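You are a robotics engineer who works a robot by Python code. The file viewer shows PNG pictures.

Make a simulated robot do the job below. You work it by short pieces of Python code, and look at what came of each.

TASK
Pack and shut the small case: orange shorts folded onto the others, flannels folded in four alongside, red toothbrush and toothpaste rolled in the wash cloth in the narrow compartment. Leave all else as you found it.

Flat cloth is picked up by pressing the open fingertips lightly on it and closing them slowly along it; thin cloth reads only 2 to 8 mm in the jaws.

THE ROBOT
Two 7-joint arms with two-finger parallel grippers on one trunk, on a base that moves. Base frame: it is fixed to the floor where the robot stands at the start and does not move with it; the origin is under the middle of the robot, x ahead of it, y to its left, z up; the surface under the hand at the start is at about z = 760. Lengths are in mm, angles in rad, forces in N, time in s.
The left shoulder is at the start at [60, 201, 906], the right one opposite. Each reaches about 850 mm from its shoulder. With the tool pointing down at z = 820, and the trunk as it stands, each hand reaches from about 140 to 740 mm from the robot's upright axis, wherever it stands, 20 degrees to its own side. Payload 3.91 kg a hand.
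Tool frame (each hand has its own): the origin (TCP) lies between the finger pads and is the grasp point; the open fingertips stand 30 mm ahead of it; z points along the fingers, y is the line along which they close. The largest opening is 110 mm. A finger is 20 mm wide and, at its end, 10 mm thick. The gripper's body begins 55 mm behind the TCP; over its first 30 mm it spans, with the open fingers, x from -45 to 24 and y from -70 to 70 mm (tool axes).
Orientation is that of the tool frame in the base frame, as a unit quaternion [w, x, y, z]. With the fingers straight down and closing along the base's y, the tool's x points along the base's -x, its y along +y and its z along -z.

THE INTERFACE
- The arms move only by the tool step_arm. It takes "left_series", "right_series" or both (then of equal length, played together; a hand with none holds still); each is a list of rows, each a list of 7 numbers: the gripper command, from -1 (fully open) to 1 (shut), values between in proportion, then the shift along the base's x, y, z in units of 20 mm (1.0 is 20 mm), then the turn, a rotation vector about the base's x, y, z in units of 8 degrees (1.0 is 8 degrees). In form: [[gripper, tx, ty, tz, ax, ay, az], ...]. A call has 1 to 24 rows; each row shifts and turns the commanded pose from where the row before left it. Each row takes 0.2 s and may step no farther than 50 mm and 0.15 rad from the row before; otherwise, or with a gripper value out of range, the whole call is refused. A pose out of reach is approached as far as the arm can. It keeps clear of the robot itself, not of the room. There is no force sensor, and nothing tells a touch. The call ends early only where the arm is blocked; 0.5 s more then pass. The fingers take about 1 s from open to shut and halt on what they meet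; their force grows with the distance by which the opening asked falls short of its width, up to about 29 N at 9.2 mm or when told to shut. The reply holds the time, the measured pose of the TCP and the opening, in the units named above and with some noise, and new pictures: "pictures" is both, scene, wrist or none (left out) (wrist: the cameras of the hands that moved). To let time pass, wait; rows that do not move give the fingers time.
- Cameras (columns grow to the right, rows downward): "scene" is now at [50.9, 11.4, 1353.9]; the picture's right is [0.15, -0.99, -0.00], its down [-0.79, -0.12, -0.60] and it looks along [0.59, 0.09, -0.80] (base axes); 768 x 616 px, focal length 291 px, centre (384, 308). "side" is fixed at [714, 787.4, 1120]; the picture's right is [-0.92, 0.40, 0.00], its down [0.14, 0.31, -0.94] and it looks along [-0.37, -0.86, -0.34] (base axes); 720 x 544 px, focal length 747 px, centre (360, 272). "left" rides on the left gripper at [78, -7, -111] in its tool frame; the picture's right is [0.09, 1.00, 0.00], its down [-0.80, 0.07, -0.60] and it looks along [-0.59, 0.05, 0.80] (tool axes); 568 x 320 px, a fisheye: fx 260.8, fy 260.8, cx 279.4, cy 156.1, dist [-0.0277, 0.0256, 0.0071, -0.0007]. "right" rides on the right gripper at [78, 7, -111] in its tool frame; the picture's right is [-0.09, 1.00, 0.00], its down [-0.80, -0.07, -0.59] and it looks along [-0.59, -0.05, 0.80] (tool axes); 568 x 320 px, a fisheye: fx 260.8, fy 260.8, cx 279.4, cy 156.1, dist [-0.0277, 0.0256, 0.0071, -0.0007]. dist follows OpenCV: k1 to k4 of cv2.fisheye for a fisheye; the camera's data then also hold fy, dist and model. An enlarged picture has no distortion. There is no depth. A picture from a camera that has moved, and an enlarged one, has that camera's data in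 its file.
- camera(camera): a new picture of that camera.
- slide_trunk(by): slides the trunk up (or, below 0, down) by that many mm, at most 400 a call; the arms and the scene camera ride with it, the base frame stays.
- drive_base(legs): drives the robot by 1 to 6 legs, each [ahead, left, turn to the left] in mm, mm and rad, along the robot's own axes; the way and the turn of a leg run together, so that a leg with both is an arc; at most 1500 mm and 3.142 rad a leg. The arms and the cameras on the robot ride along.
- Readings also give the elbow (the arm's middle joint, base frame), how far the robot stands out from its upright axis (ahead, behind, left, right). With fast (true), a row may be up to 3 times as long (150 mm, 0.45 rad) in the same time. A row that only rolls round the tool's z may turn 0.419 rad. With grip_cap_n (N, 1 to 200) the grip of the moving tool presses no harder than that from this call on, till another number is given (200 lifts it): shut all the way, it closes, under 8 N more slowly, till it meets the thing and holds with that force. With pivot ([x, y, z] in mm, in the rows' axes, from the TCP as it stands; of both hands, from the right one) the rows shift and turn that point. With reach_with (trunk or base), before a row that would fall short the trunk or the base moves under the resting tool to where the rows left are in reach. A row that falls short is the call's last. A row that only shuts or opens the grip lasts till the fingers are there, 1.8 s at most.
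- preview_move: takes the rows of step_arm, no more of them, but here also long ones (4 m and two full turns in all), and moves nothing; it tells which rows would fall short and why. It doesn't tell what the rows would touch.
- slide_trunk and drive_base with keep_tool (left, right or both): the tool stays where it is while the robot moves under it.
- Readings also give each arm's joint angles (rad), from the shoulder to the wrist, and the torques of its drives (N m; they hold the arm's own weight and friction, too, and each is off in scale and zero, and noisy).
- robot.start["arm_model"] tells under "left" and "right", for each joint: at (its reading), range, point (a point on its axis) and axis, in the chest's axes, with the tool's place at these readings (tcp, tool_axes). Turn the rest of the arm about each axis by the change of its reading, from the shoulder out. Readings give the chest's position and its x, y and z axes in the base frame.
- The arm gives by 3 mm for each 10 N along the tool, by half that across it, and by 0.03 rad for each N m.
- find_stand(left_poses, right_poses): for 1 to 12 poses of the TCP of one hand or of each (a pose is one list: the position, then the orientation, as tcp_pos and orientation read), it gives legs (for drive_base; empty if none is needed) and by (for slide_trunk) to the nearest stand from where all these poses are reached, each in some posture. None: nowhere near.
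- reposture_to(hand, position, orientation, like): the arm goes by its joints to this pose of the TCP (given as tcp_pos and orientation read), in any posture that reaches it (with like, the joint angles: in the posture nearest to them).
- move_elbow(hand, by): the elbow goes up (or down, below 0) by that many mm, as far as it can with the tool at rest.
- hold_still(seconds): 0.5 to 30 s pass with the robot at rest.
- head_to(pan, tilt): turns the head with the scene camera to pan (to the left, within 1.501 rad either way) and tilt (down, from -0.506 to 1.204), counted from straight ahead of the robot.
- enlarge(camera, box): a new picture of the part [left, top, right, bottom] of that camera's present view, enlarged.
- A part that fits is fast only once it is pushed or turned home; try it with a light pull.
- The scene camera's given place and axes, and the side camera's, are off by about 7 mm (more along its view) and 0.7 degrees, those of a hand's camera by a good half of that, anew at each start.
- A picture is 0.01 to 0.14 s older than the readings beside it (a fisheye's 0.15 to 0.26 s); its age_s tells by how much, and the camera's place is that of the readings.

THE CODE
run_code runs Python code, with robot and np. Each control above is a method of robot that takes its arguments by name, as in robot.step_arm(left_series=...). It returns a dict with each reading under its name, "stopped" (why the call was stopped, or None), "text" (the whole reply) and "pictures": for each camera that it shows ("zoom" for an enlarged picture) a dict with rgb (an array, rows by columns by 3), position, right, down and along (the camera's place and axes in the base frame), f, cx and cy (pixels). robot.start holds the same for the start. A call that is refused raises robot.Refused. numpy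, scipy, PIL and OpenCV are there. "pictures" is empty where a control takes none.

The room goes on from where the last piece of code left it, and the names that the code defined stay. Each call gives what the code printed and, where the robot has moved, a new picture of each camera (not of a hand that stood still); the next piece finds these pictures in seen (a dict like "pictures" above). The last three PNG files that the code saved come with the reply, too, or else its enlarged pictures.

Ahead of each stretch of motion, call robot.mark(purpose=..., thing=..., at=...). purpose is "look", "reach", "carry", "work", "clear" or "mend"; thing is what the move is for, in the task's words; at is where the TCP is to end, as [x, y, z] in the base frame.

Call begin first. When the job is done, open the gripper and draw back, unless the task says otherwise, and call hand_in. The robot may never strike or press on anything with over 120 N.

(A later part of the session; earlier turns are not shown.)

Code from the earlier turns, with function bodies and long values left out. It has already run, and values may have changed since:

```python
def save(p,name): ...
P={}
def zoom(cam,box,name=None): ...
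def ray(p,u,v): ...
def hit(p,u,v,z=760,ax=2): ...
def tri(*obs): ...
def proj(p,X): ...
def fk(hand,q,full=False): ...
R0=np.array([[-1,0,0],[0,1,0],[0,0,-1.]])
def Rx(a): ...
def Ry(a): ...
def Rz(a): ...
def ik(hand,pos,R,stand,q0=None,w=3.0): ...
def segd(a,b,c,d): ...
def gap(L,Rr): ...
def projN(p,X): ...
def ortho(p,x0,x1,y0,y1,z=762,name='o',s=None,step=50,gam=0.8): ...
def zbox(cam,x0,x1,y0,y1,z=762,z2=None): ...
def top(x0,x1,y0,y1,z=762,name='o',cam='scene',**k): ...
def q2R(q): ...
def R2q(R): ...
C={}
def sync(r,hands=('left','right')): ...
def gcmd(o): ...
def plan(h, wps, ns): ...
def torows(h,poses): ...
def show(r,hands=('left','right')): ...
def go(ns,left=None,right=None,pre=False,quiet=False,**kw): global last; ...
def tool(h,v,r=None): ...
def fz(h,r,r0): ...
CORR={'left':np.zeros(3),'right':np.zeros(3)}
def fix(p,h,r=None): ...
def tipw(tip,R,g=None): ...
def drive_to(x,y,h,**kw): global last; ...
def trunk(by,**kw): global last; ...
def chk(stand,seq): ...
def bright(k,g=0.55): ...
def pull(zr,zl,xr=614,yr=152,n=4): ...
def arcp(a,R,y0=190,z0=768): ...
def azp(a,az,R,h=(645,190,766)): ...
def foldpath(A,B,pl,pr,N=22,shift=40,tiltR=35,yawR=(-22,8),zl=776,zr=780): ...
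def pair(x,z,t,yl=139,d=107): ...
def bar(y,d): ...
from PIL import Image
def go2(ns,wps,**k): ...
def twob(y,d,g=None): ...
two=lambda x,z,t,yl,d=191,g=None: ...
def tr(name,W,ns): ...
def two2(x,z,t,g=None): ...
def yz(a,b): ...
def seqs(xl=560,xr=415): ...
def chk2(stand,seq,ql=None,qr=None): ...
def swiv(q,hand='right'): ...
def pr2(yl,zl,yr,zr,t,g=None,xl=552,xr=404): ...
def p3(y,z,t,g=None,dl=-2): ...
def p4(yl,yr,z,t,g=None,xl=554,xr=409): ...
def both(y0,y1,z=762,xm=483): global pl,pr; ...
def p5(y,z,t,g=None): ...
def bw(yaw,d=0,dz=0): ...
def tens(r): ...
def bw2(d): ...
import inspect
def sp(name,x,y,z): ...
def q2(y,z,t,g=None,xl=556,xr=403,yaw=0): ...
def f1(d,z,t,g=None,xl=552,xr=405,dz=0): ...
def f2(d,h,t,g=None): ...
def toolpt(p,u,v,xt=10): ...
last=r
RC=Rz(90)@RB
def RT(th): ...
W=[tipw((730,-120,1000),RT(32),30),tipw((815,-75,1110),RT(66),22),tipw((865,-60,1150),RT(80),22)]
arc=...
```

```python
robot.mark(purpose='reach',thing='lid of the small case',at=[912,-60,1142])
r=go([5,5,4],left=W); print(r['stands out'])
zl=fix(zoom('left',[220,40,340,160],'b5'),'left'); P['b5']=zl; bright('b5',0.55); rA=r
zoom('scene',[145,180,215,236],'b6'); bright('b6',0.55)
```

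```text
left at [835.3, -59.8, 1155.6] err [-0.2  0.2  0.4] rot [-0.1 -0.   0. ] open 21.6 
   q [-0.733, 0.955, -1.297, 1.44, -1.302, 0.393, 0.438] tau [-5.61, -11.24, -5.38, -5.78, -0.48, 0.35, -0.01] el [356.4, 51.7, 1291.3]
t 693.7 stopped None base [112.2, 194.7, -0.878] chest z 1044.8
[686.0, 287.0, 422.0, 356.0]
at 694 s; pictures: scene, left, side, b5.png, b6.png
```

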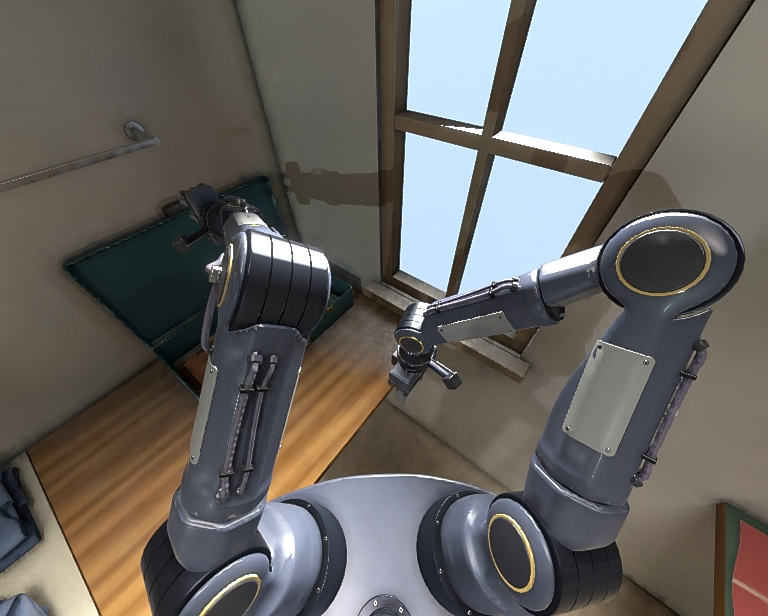

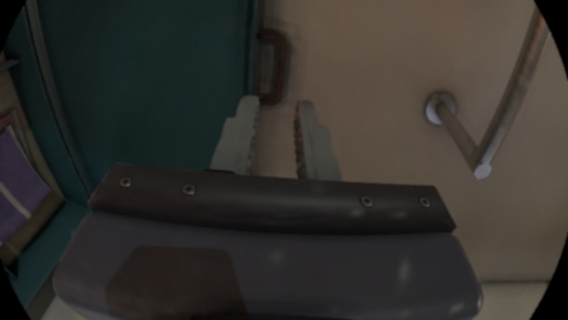

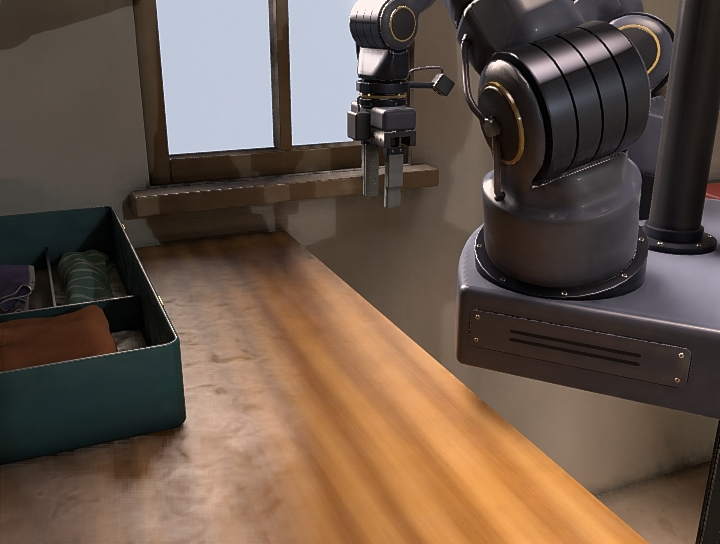

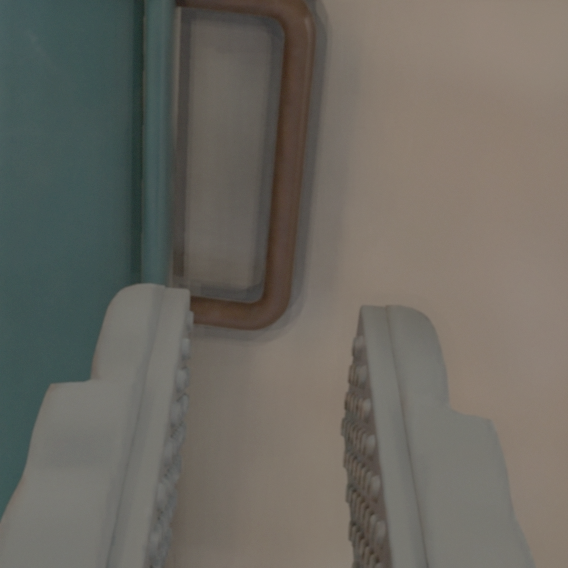

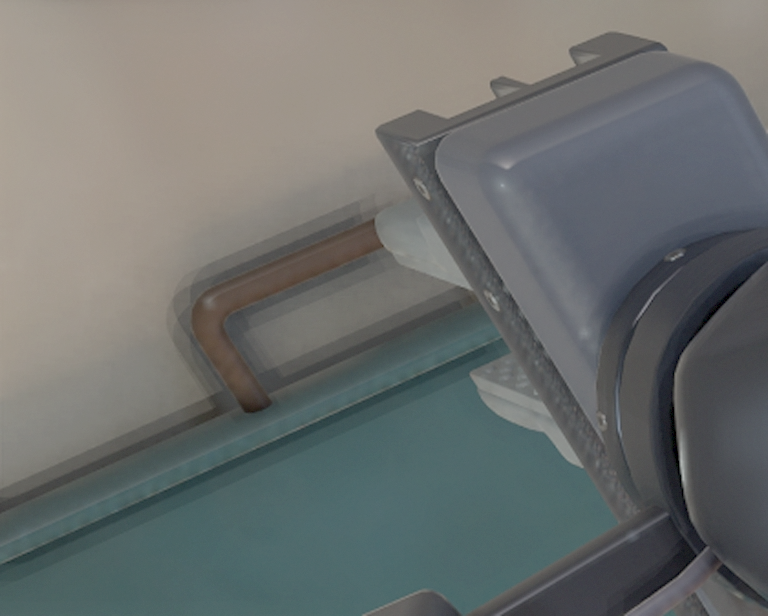

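```python
zl=fix(zoom('left',[225,15,325,115],'b5'),'left'); P['b5']=zl; bright('b5',0.5)
zh=fix(zoom('left',[10,60,150,240],'b7'),'left'); P['b7']=zh; bright('b7',0.45)
zoom('scene',[125,305,205,369],'b8'); bright('b8',0.5)
print(zl['position'],CORR)
```

```text
[ 722.3   13.6 1169.4] {'left': array([-6. , -0.5, -3. ]), 'right': array([-2.5,  0.5, -1.2])}
at 694 s; pictures: b5.png, b7.png, b8.png
```

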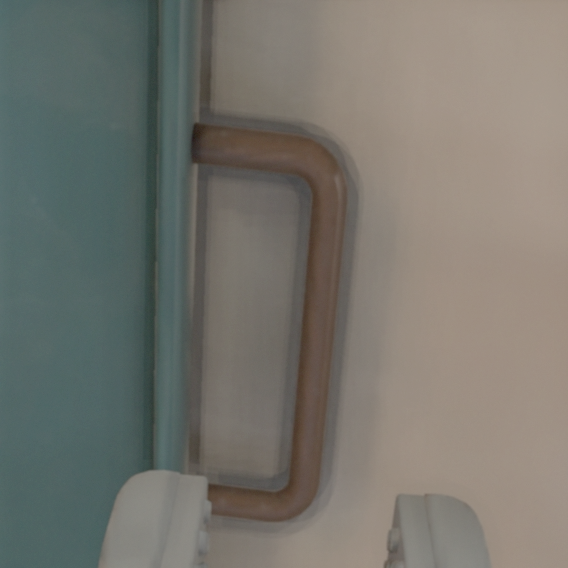

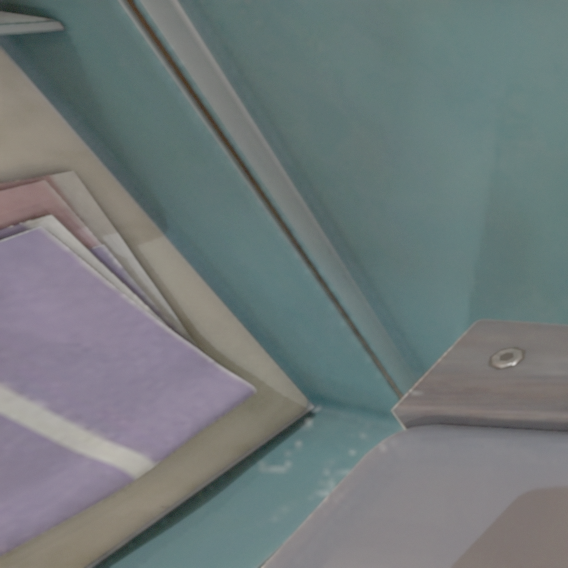

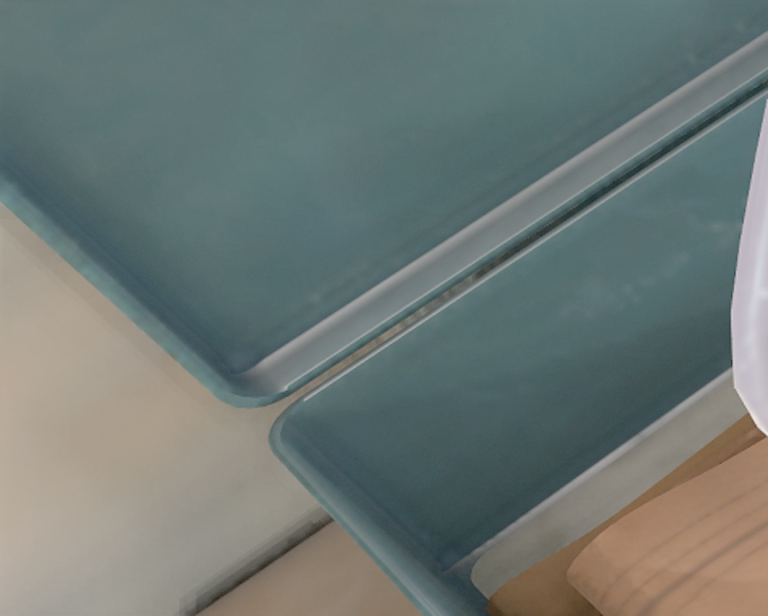

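```python
def shifted(name,dy=7):
    p=dict(P[name]); p['position']=p['position']+np.array([0,dy,0.]); return p
sb2=shifted('b2'); sb8=shifted('b8')
print('bar L',tri((sb2,213,312),(zl,322,165)),'bar R',tri((sb2,457,207),(zl,297,500)))
print('foot L',tri((sb2,259,408),(zl,197,143)))
print('bar by y-plane',hit(zl,322,165,-33.5,1),hit(zl,297,500,-88.5,1))
print('bar dia',np.linalg.norm(hit(zl,304,330,940,0)-hit(zl,336,332,940,0)))
print('lid rim front/top',[hit(zl,*uv,932,0).round(1) for uv in [(158,300),(172,300),(192,300)]])
print('rear rim of case (scene)',[hit(sb8,*uv,842).round(1) for uv in [(320,391),(520,254),(760,88)]])
print('rear rim (hand)',[hit(zh,*uv,842).round(1) for uv in [(122,5),(240,175),(395,400)]])
print('floor junction scene',hit(sb8,600,465,764),'hand',hit(zh,150,215,764))
print('wall/table',hit(sb8,260,565,760))
print('lid lower edge',[hit(sb8,*uv,846).round(1) for uv in [(320,372),(520,238)]], 'lid inner panel edge',[hit(sb8,*uv,847).round(1) for uv in [(320,325),(520,192)]])
```

```text
bar L (array([ 934.1,  -29.7, 1138.5]), [2.5, 2.5]) bar R (array([ 937.3,  -86.7, 1138.3]), [1.1, 1.1])
foot L (array([ 928.2,  -26.9, 1119.6]), [1.6, 1.6])
bar by y-plane [ 967.1  -33.5 1133.4] [ 943.6  -88.5 1137.9]
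bar dia 5.670924551637005
lid rim front/top [array([ 932. ,  -51.1, 1112.6]), array([ 932. ,  -50.7, 1115.1]), array([ 932. ,  -50.2, 1118.5])]
rear rim of case (scene) [array([896. , 171.6, 842. ]), array([897.6, 113.1, 842. ]), array([900.4,  36.1, 842. ])]
rear rim (hand) [array([900.1, -28.3, 842. ]), array([ 900.9, -102.9,  842. ]), array([ 902.3, -277.2,  842. ])]
floor junction scene [889.1 134.9 764. ] hand [ 896.3 -137.1  764. ]
wall/table [940.9 215.1 760. ]
lid lower edge [array([897.8, 168.4, 846. ]), array([898.7, 110.4, 846. ])] lid inner panel edge [array([912.8, 160.5, 847. ]), array([914. , 101.7, 847. ])]
at 694 s; pictures: none, as the robot has not moved
```

```python
zA=zl
r=go([4],left=[tipw((915,-59,1138),RT(90),13)]); r0=r
zl=fix(zoom('left',[225,30,335,140],'b6'),'left'); P['b6']=zl; bright('b6',0.5)
zoom('scene',[145,180,215,236],'b8'); bright('b8',0.55)
```

```text
left at [886.3, -61.3, 1139.3] err [ 1.3 -2.3  1.3] rot [ 0.1  0.3 -0. ] open 12.9 
   q [-0.592, 1.237, -1.504, 1.34, -1.522, 0.271, 0.939] tau [-6.37, -13.85, -6.93, -4.41, -0.21, 0.79, -0.06] el [376.8, -7.1, 1209.6]
t 695.7 stopped None base [112.2, 194.7, -0.878] chest z 1044.8
at 696 s; pictures: scene, left, side, b6.png, b8.png
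```

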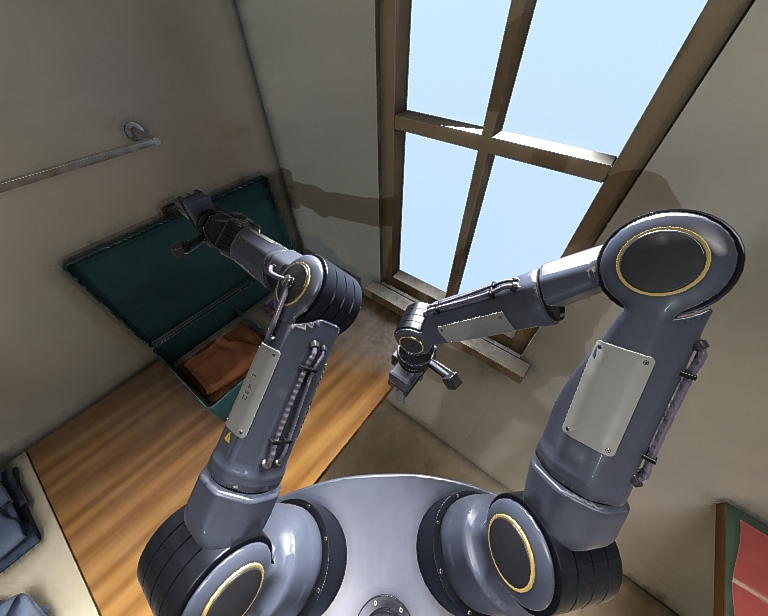

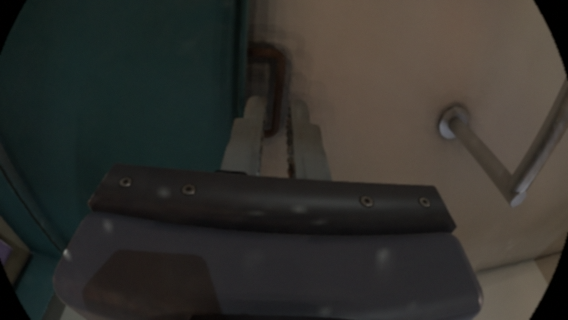

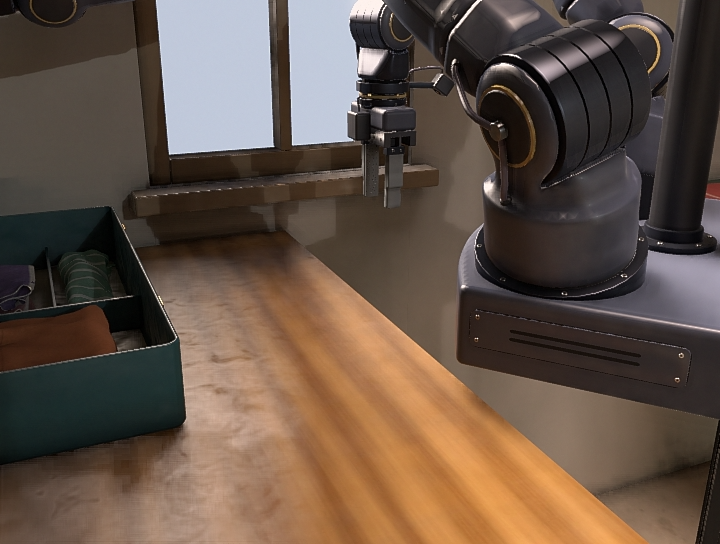

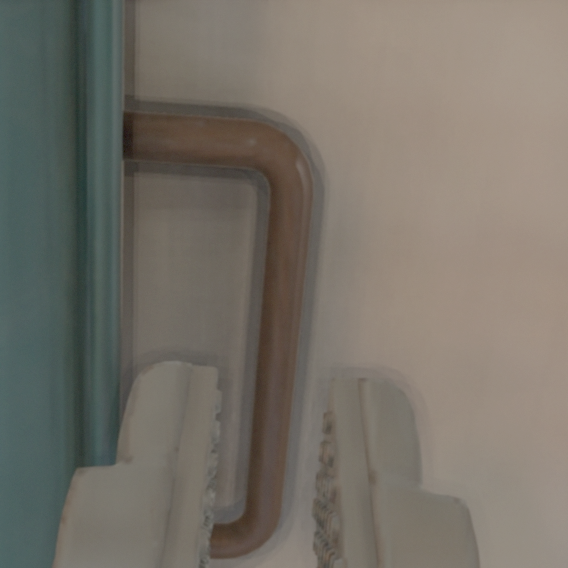

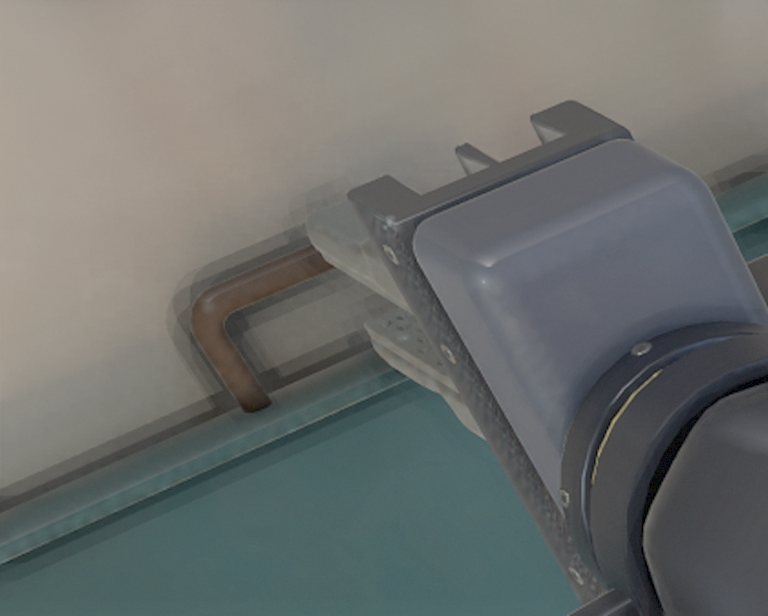

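```python
Rm=q2R(last['left_orientation']); tcp=np.array(last['left_tcp_pos'])
print('tips',toolpt(zl,217,367),toolpt(zl,332,380))
a=tri((zA,322,165),(zl,283,155)); b=tri((zA,297,500),(zl,257,535)); print(a,b)
print('scene+hand',tri((sb2,213,312),(zl,283,155)),tri((sb2,457,207),(zl,257,535)))
for x in (932,936,940): print(x,hit(zl,278,372,x,0).round(1),'rim',hit(zl,121,372,x-2,0).round(1),'corners',hit(zl,283,155,x,0).round(1),hit(zl,257,535,x,0).round(1))
s8=shifted('b8'); print('tips by scene',hit(s8,365,326,916.3,0),'expected',tcp+Rm@np.array([10,-6.5,30]))
```

```text
tips [10.  -9.5 30.1] [10.   5.5 29. ]
(array([ 941.8,  -29.7, 1136.7]), [1.1, 1.1]) (array([ 934.3,  -85.6, 1138.1]), [1.6, 1.6])
scene+hand (array([ 939.9,  -31.9, 1136.3]), [1.6, 1.6]) (array([ 936.8,  -88. , 1137.5]), [0.6, 0.6])
932 [ 932.   -58.1 1138.1] rim [ 930.   -59.2 1115.7] corners [ 932.   -28.2 1136.2] [ 932.   -85.7 1137.1]
936 [ 936.   -59.9 1138.2] rim [ 934.   -61.  1115.3] corners [ 936.   -29.2 1136.2] [ 936.   -88.2 1137.2]
940 [ 940.   -61.6 1138.3] rim [ 938.   -62.8 1114.8] corners [ 940.   -30.2 1136.3] [ 940.   -90.6 1137.3]
tips by scene [ 916.3  -52.5 1131.8] expected [ 916.3  -51.3 1132.6]
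at 696 s; pictures: none, as the robot has not moved
```

```python
r=go([3,1],left=[tipw((939,-58,1138.2),RT(90),13),tipw((942,-58,1138.2),RT(90),13)]); print(fz('left',r,r0)); r1=r
zl=fix(zoom('left',[235,50,325,140],'b6'),'left'); P['b6']=zl; bright('b6',0.5)
zoom('scene',[150,183,200,223],'b8'); bright('b8',0.55)
```

```text
left at [911.8, -58.6, 1139.0] err [-0.2 -0.6  0.8] rot [0.1 0.2 0.1] open 12.9 
   q [-0.508, 1.22, -1.468, 1.246, -1.485, 0.274, 0.874] tau [-5.2, -14.89, -6.88, -5.21, -0.34, 0.67, -0.03] el [405.7, -5.4, 1206.1]
t 696.8 stopped None base [112.2, 194.7, -0.878] chest z 1044.8
[5.2 4.  0.8]
at 697 s; pictures: scene, left, side, b6.png, b8.png
```

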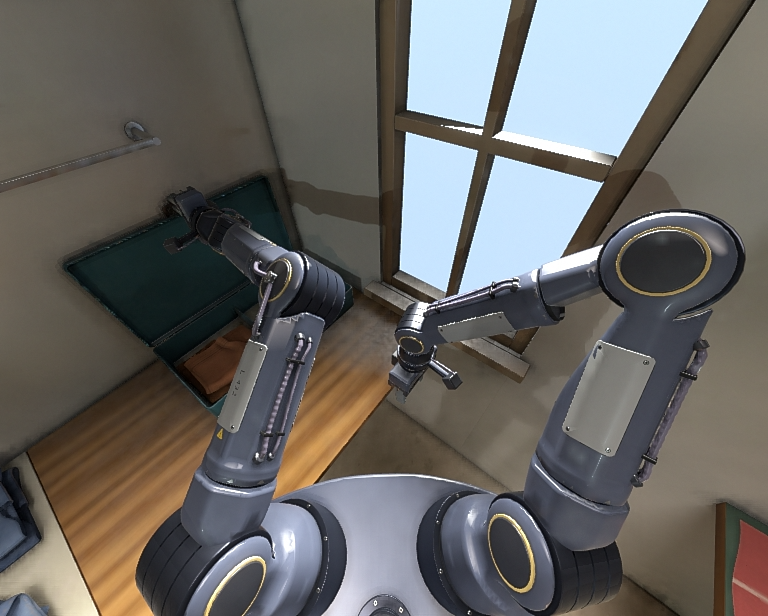

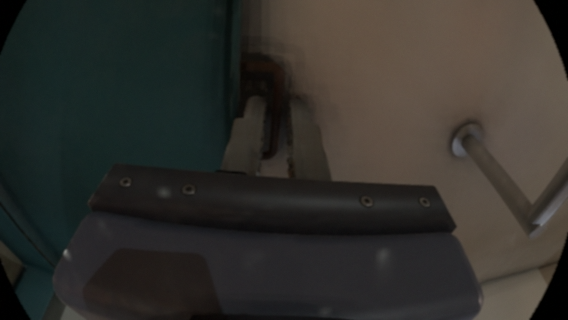

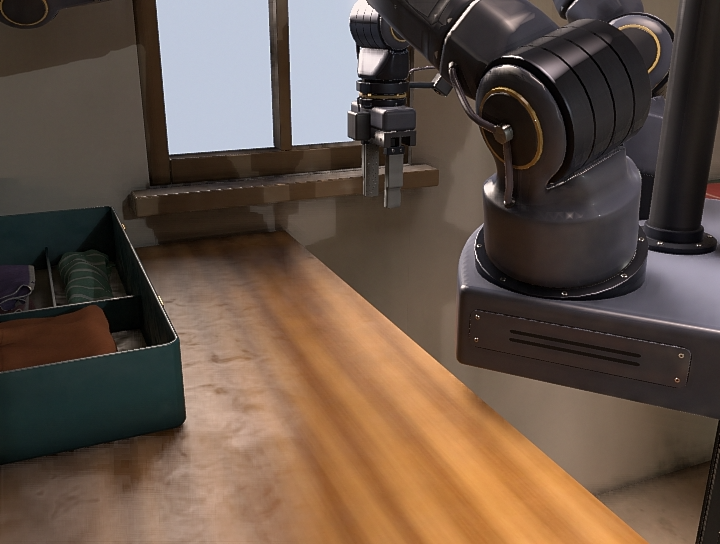

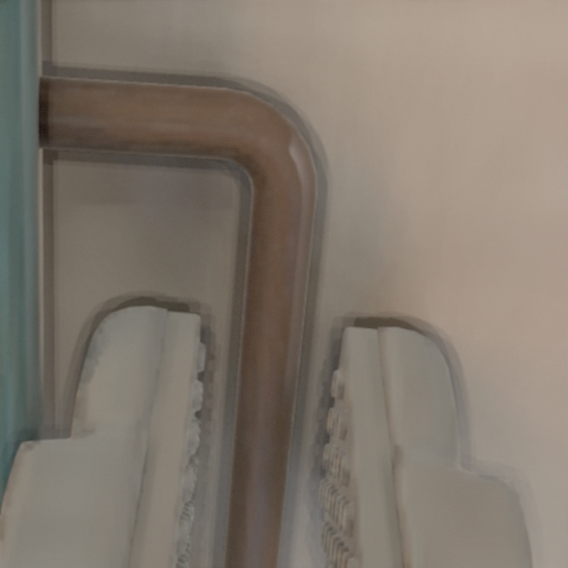

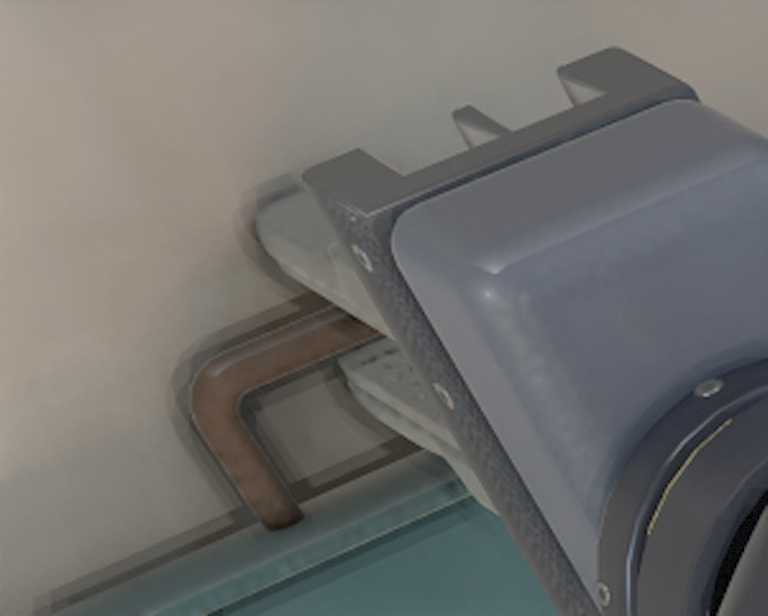

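```python
r=go([1],left=[(None,None,0)],grip_cap_n=6); r2=r
HX,HZ,RL=902.,843.,297.9
def bar(p): return np.array([HX-RL*np.sin(np.radians(p)),-58,HZ+RL*np.cos(np.radians(p))])
off=np.array([0,0,-0.8])
def lidw(p,th=90,d=6.3,g=0): R=RT(th); return tipw(bar(p)+off+d*R[:,2],R,g)
print(lidw(-6.45)[0],C['left'][0])
if 3<r['left_opening']<9:
    robot.mark(purpose='work',thing='lid of the small case',at=[582,-58,856])
    r=go([2,2,2,2],left=[lidw(-3),lidw(3),lidw(11),lidw(20)]); print(fz('left',r,r2))
zl=fix(zoom('left',[225,40,335,150],'b6'),'left'); P['b6']=zl; bright('b6',0.5)
zoom('scene',[90,150,250,278],'b8'); bright('b8',0.55)
```

```text
left at [911.6, -60.4, 1138.3] err [-0.4 -2.4  0.1] rot [ 0.3 -0.  -0.1] open 5.7 
   q [-0.508, 1.229, -1.48, 1.248, -1.499, 0.267, 0.899] tau [-4.52, -15.66, -7.71, -3.74, -0.02, 1.24, 0.12] el [405.3, -4.3, 1201.3]
t 698.4 stopped None base [112.2, 194.6, -0.878] chest z 1044.8
[ 911.8  -58.  1138.2] [ 912.   -58.  1138.2]
left at [776.2, -60.2, 1123.1] err [-0.2 -2.2  1. ] rot [ 0.3 -0.3  0. ] open 5.8 
   q [-0.906, 1.314, -1.548, 1.688, -1.621, 0.332, 1.129] tau [-2.14, -12.45, -6.72, -1.55, 0.23, 0.51, 0.1] el [275.6, -15.1, 1211.6]
t 700.4 stopped None base [112.2, 194.7, -0.878] chest z 1044.7
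[-0.9  1.6 -6. ]
at 700 s; pictures: scene, left, side, b6.png, b8.png
```

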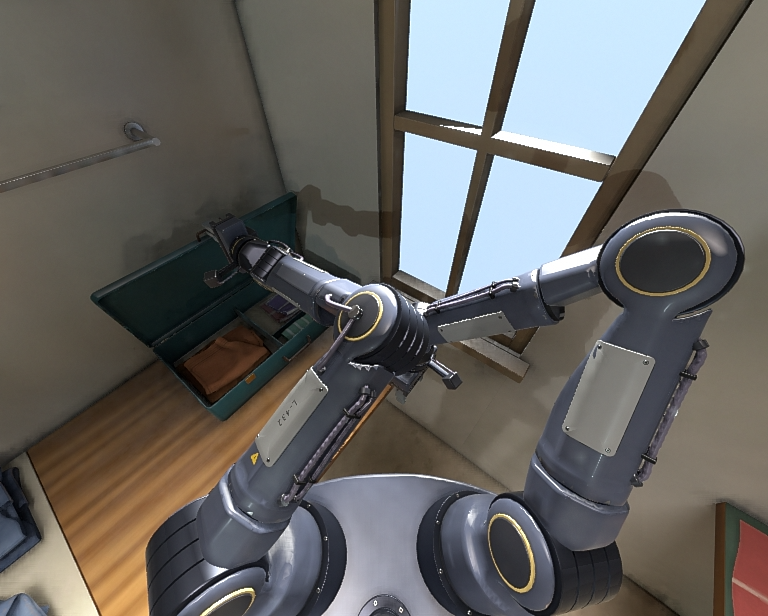

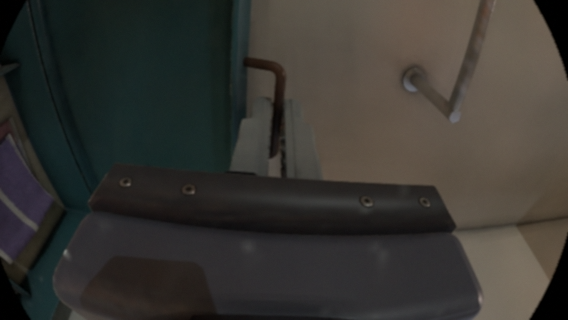

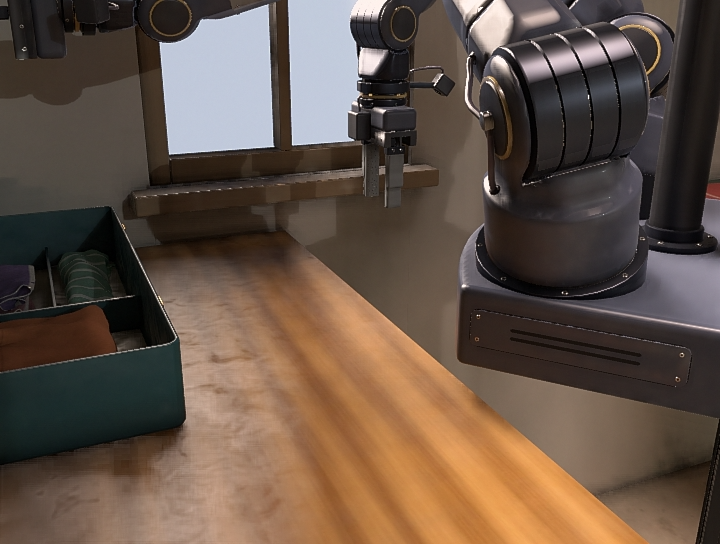

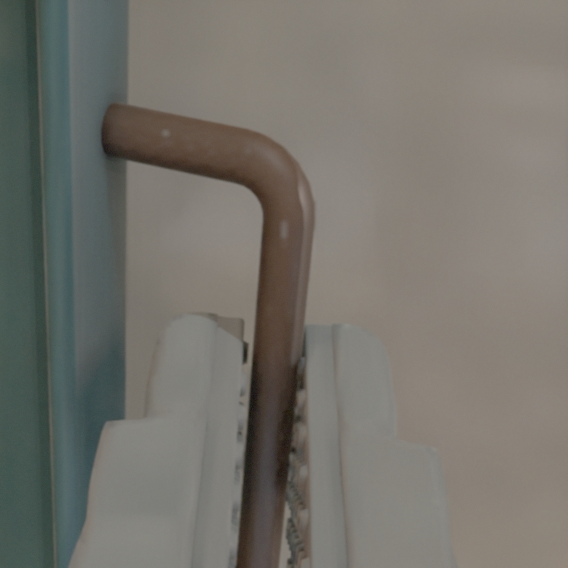

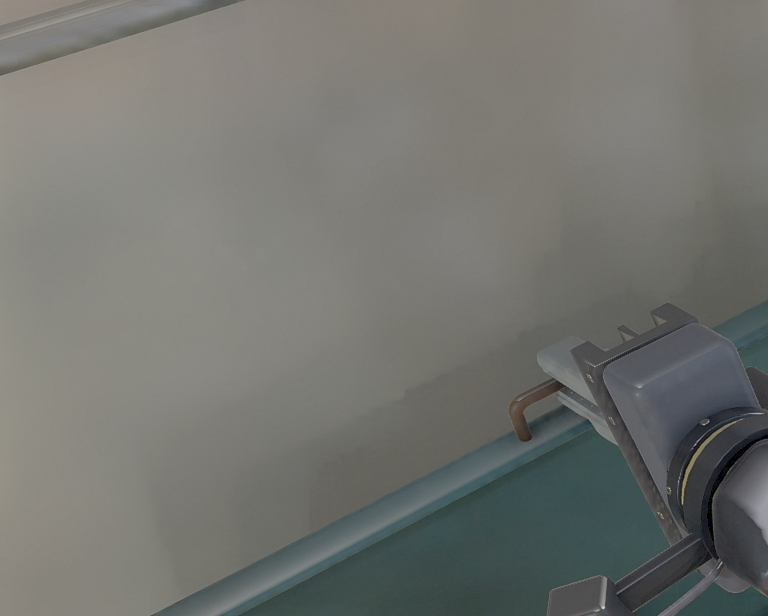

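```python
def bardepth(p,u,v,r):
    Rm=q2R(r['left_orientation']); tcp=np.array(r['left_tcp_pos']); X=hit(p,u,v,-30.5,1); return (Rm.T@(X-tcp)).round(1)
print('now',bardepth(zl,282,178,last))
Wl=[lidw(32,82,7),lidw(46,72,7.5),lidw(60,63,8),lidw(73,56,8),lidw(83,52,8),lidw(88.5,50,8)]
go([3,3,3,3,3,3],left=Wl,pre=True)
Wl2=[lidw(32,82,7),lidw(46,72,7.5),lidw(60,63,8)]
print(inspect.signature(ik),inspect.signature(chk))
```

```text
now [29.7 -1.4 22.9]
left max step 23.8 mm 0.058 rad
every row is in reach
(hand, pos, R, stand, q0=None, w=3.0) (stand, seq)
at 700 s; pictures: scene, side
```

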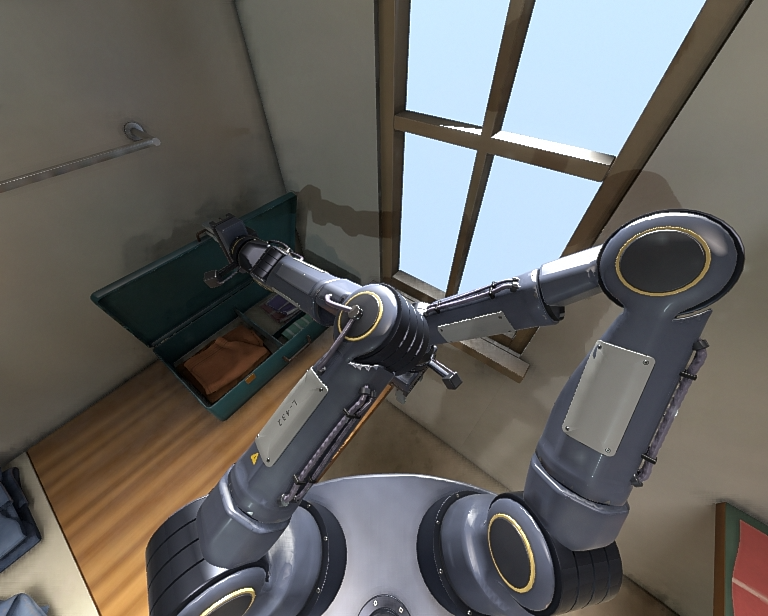

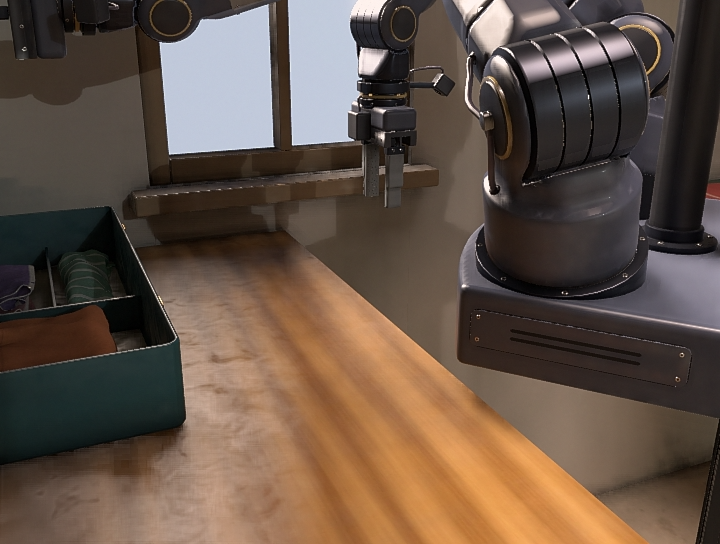

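```python
ps=[23,28,34,40,46,52,58,63,67,70]
ths=np.interp(ps,[20,32,46,60,73,83,88.5],[90,82,72,63,56,52,50])
Lw=[lidw(p,t,np.interp(p,[20,60],[6.3,7.5])) for p,t in zip(ps,ths)]
p0=C['right'][0].copy(); p1=np.array([215,-150,905.])
Rw=[(p0+(p1-p0)*s,R0,60+50*s) for s in np.sin(np.linspace(0.1,1,10)*np.pi/2)**2]
go([1]*10,left=Lw,right=Rw,pre=True)
r=go([1]*10,left=Lw,right=Rw); print(fz('left',r,r2),r['stands out'])
zl=fix(zoom('left',[225,40,335,150],'b6'),'left'); P['b6']=zl; bright('b6',0.5)
zoom('side',[0,90,280,470],'a7'); bright('a7',0.6)
```

```text
left max step 30.0 mm 0.075 rad
right max step 11.7 mm 0.000 rad
every row is in reach
left at [601.1, -60.5, 957.0] err [-2.  -2.5  0.9] rot [-0.   0.1  0.2] open 5.7 
   q [-1.126, 1.07, -1.059, 1.979, -1.056, 0.468, 0.651] tau [-2.23, -10.62, -4.91, -3.42, -0.36, 1.06, -0.22] el [237.9, 54.6, 1291.3]
right at [213.1, -150.7, 906.5] err [-1.9 -0.7  1.5] rot [0.1 0.1 0.3] open 108.5 
   q [0.106, 0.41, 0.449, 2.251, -0.75, 0.792, 0.052] tau [-3.27, -7.92, 2.25, -3.26, 0.0, 0.12, 0.0] el [-7.8, -161.1, 1330.3]
t 702.9 stopped None base [112.2, 194.7, -0.878] chest z 1044.7
[  7.9   2.1 -15.4] [535.0, 287.0, 295.0, 396.0]
at 703 s; pictures: scene, right, left, side, b6.png, a7.png
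```

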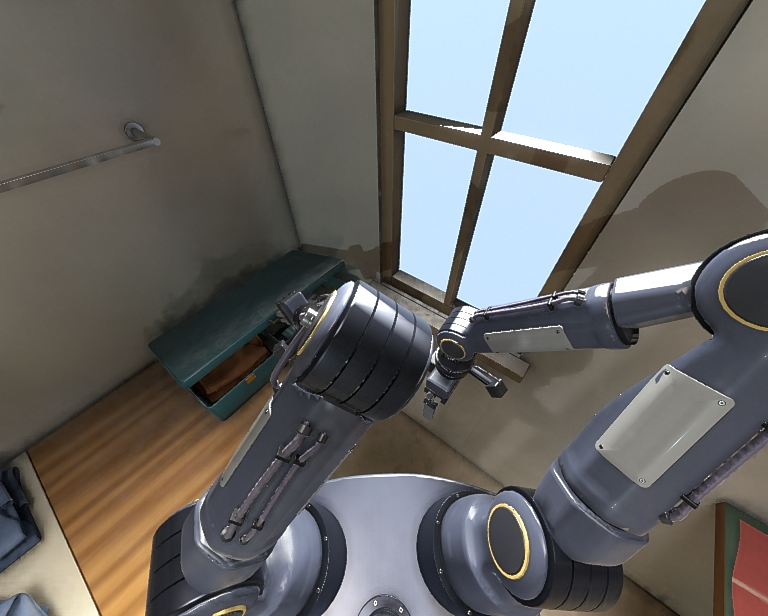

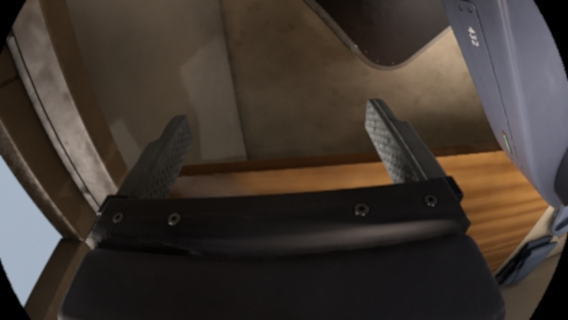

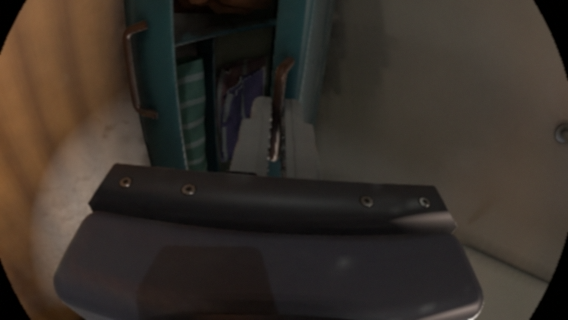

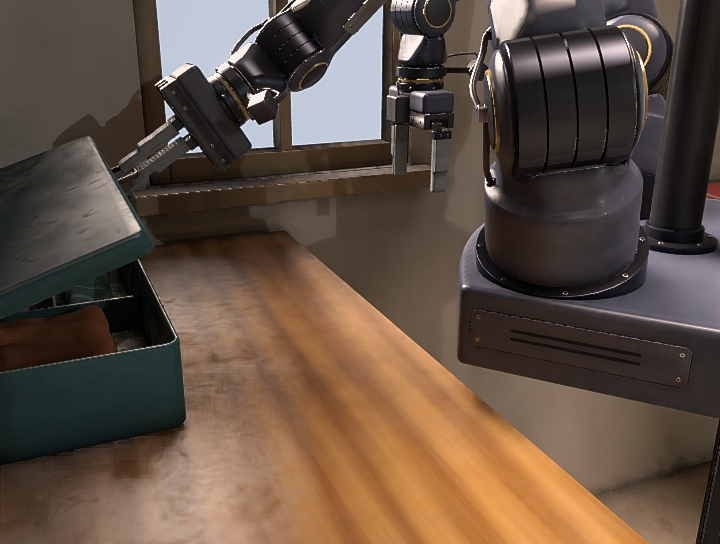

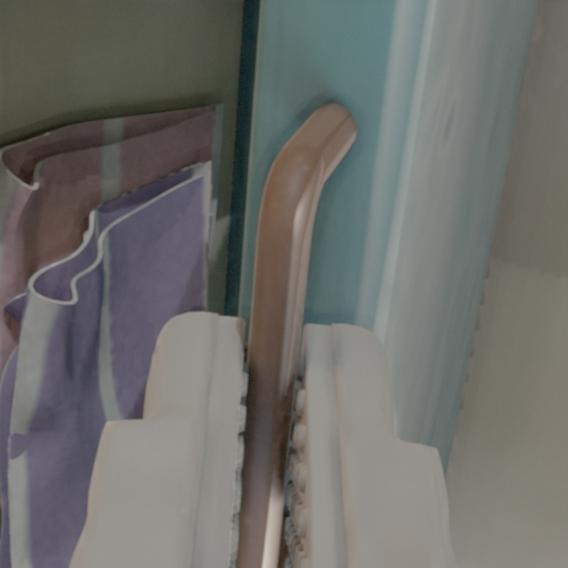

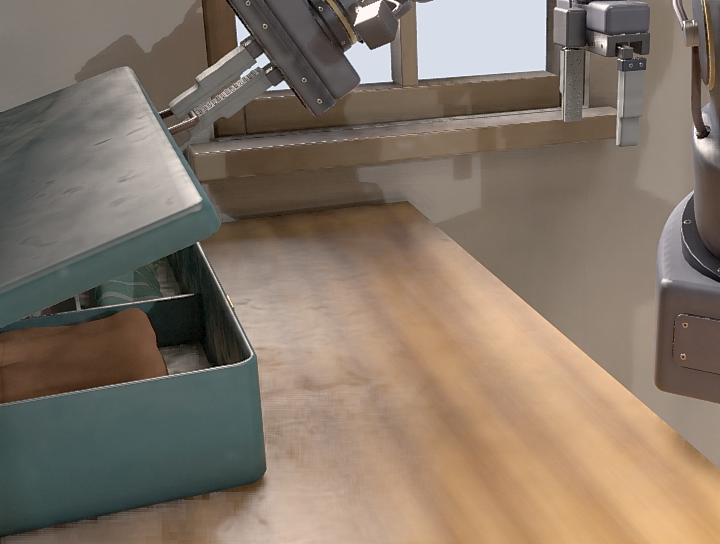

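```python
print('depth',bardepth(zl,293,170,last))
ps=[73,77,81,84,86.5,88,88.6]
ths=np.interp(ps,[70,83,88.5],[57.6,53,52])
r3=last
r=go([1]*7,left=[lidw(p,t,np.interp(p,[70,85],[7.5,8.5])) for p,t in zip(ps,ths)]); r4=r; print(fz('left',r,r3))
zl=fix(zoom('left',[200,10,360,170],'b6'),'left'); P['b6']=zl; bright('b6',0.5)
zoom('side',[0,180,240,460],'a7'); bright('a7',0.6)
zoom('side',[120,300,200,360],'a8'); bright('a8',0.5)
```

```text
depth [29.9 -1.2 26.1]
left at [586.3, -59.6, 867.1] err [-0.9 -1.6  4.4] rot [-0.3 -0.4  0.1] open 5.7 
   q [-1.061, 1.297, -0.997, 1.976, -1.035, 0.295, 0.838] tau [-1.27, -9.47, -2.67, -0.44, 0.11, -0.44, -0.12] el [227.6, 5.6, 1229.4]
t 704.6 stopped None base [112.2, 194.7, -0.878] chest z 1044.4
[-5.7 -0.6 -5.4]
at 705 s; pictures: scene, left, side, b6.png, a7.png, a8.png
```

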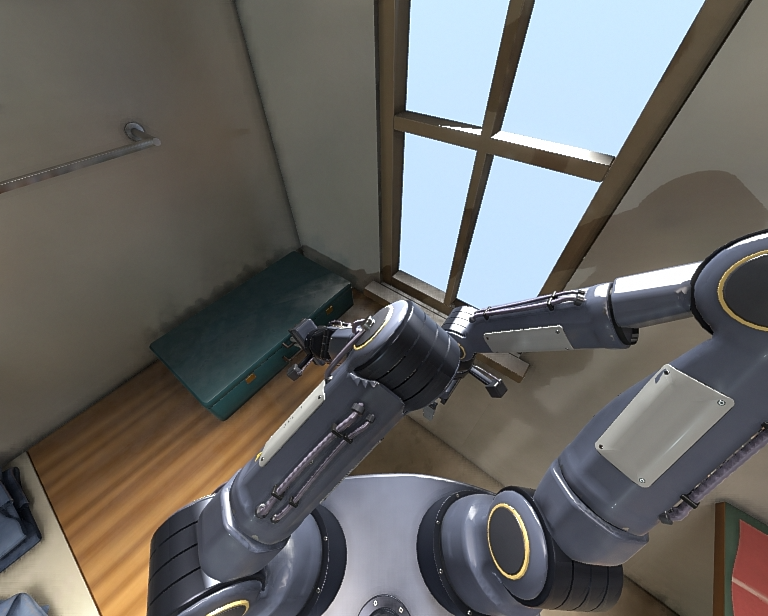

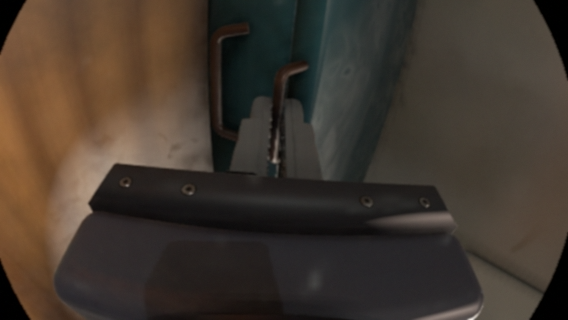

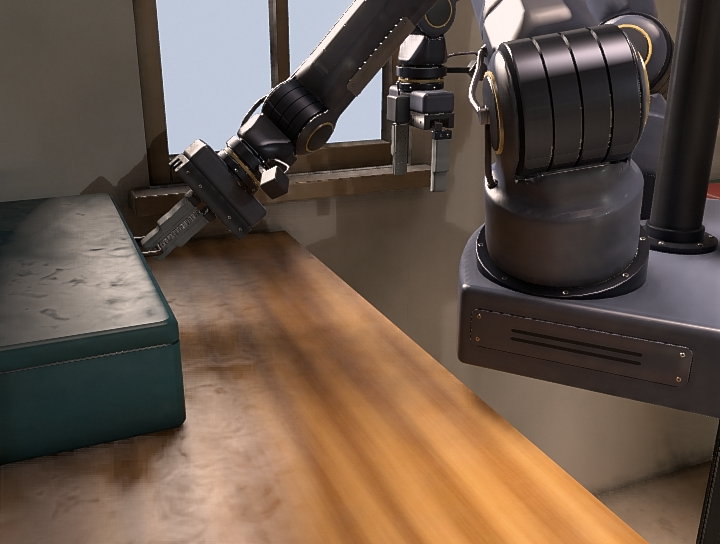

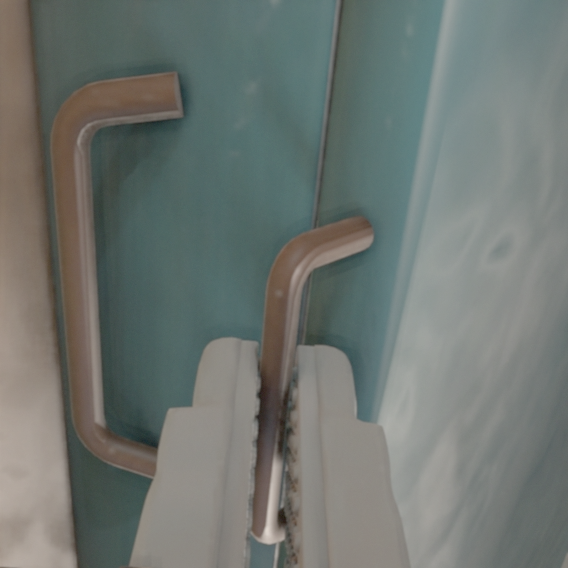

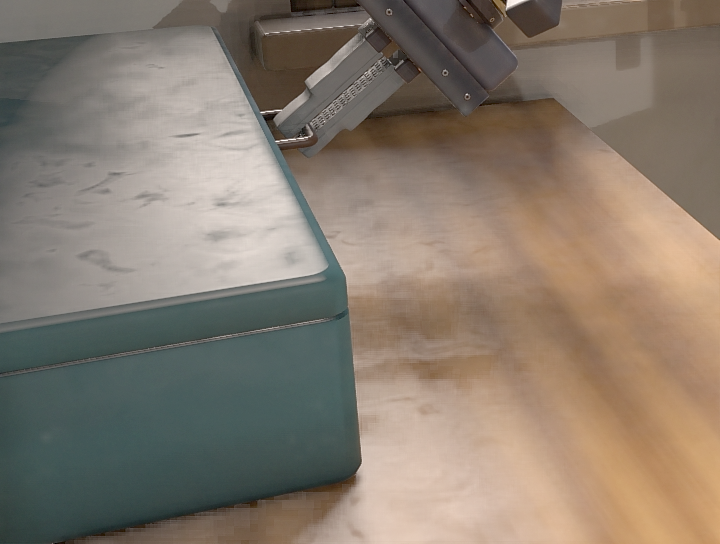

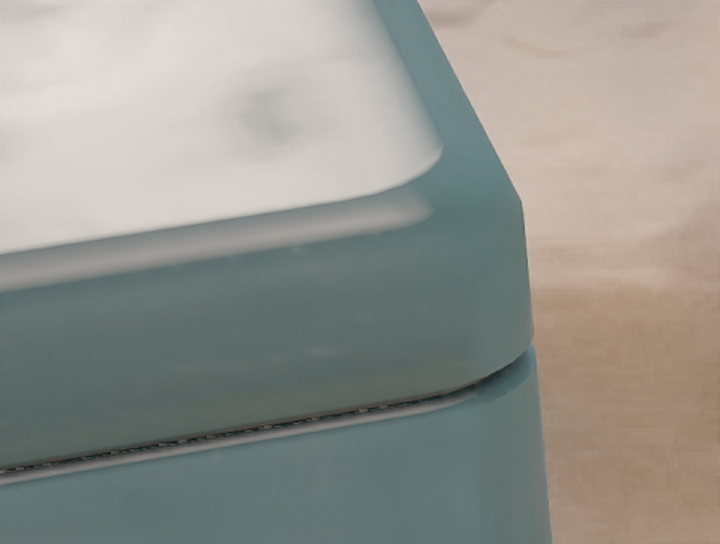

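```python
p,R,g=C['left']; tip=p+30*R[:,2]
robot.mark(purpose='clear',thing='lid of the small case',at=[455,20,985])
go([2],left=[tipw(tip+[-1,0,3.5],R,14)],quiet=True,grip_cap_n=200)
W=[tipw(tip+[0,0,3.5]-28*R[:,2],R,16),tipw((520,-25,920),RT(42),70),tipw((470,20,958),RT(30),110)]
go([2,3,4],left=W,pre=True)
r=go([2,3,4],left=W); print(r['stands out'])
zoom('side',[0,180,240,460],'a7'); bright('a7',0.6)
zoom('scene',[130,230,380,430],'b8'); bright('b8',0.6)
```

```text
left max step 36.3 mm 0.058 rad
every row is in reach
left at [455.8, 19.2, 984.9] err [ 0.8 -0.8  0.9] rot [ 0.1  0.2 -0.3] open 109.8 
   q [-1.314, 0.401, -0.799, 2.232, -0.733, 0.855, 0.337] tau [-1.19, -3.38, -0.13, -5.28, -0.28, -0.01, -0.03] el [317.1, 243.6, 1380.4]
t 707.8 stopped None base [112.2, 194.7, -0.878] chest z 1044.1
[405.0, 287.0, 288.0, 395.0]
at 708 s; pictures: scene, left, side, a7.png, b8.png
```

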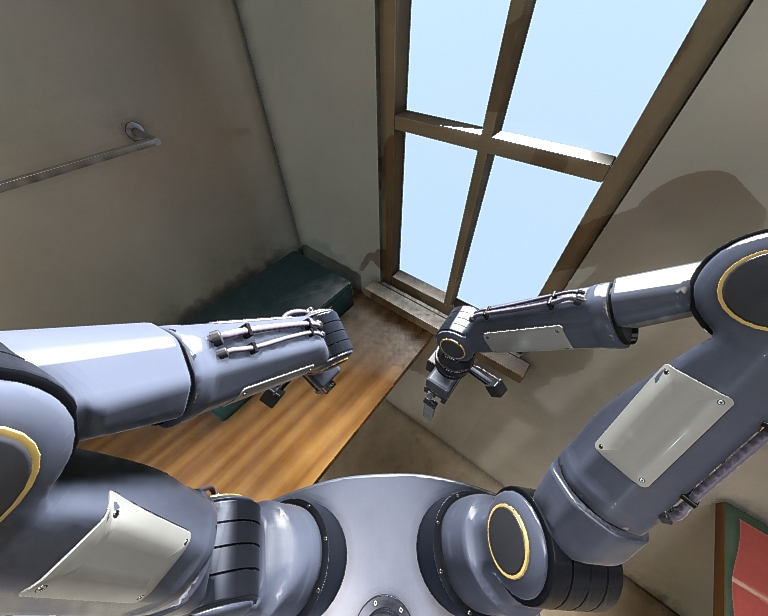

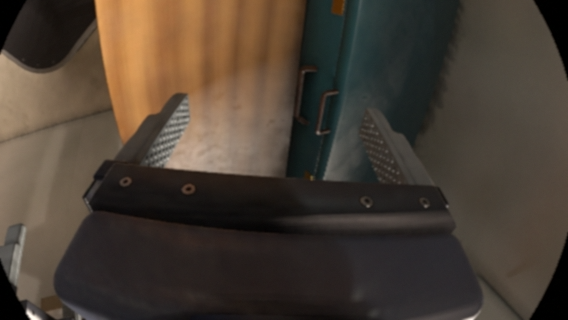

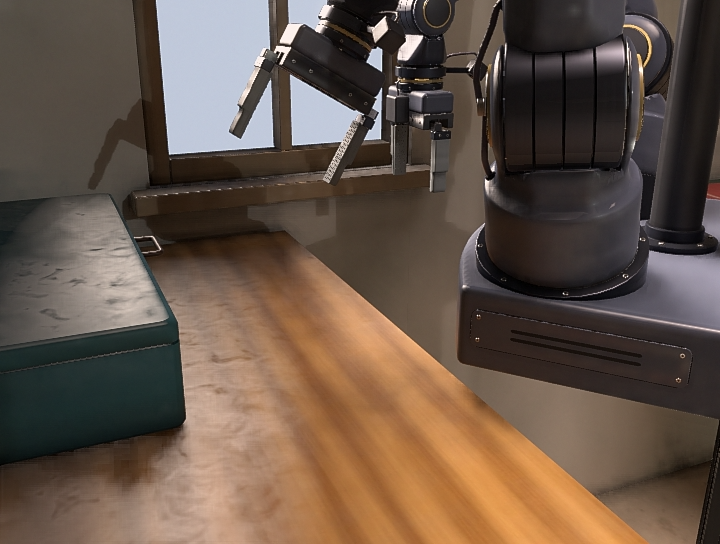

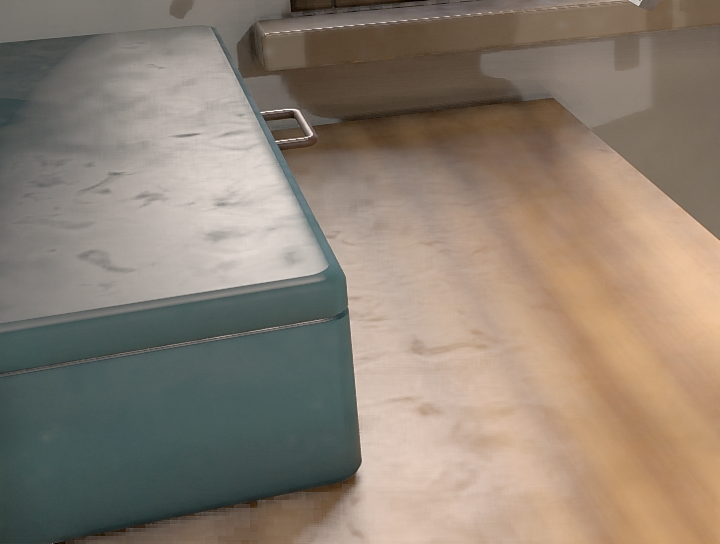

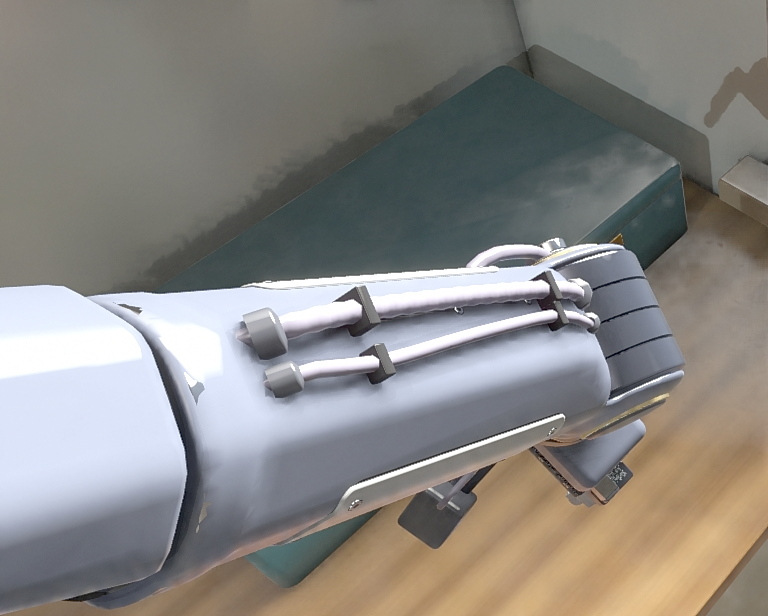

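```python
zoom('left',[260,0,400,185],'b6'); bright('b6',0.5)
zoom('side',[120,300,200,360],'a8'); bright('a8',0.5)
print(last['left_opening'],last['right_opening'])
```

```text
109.8 108.5
at 708 s; pictures: b6.png, a8.png
```

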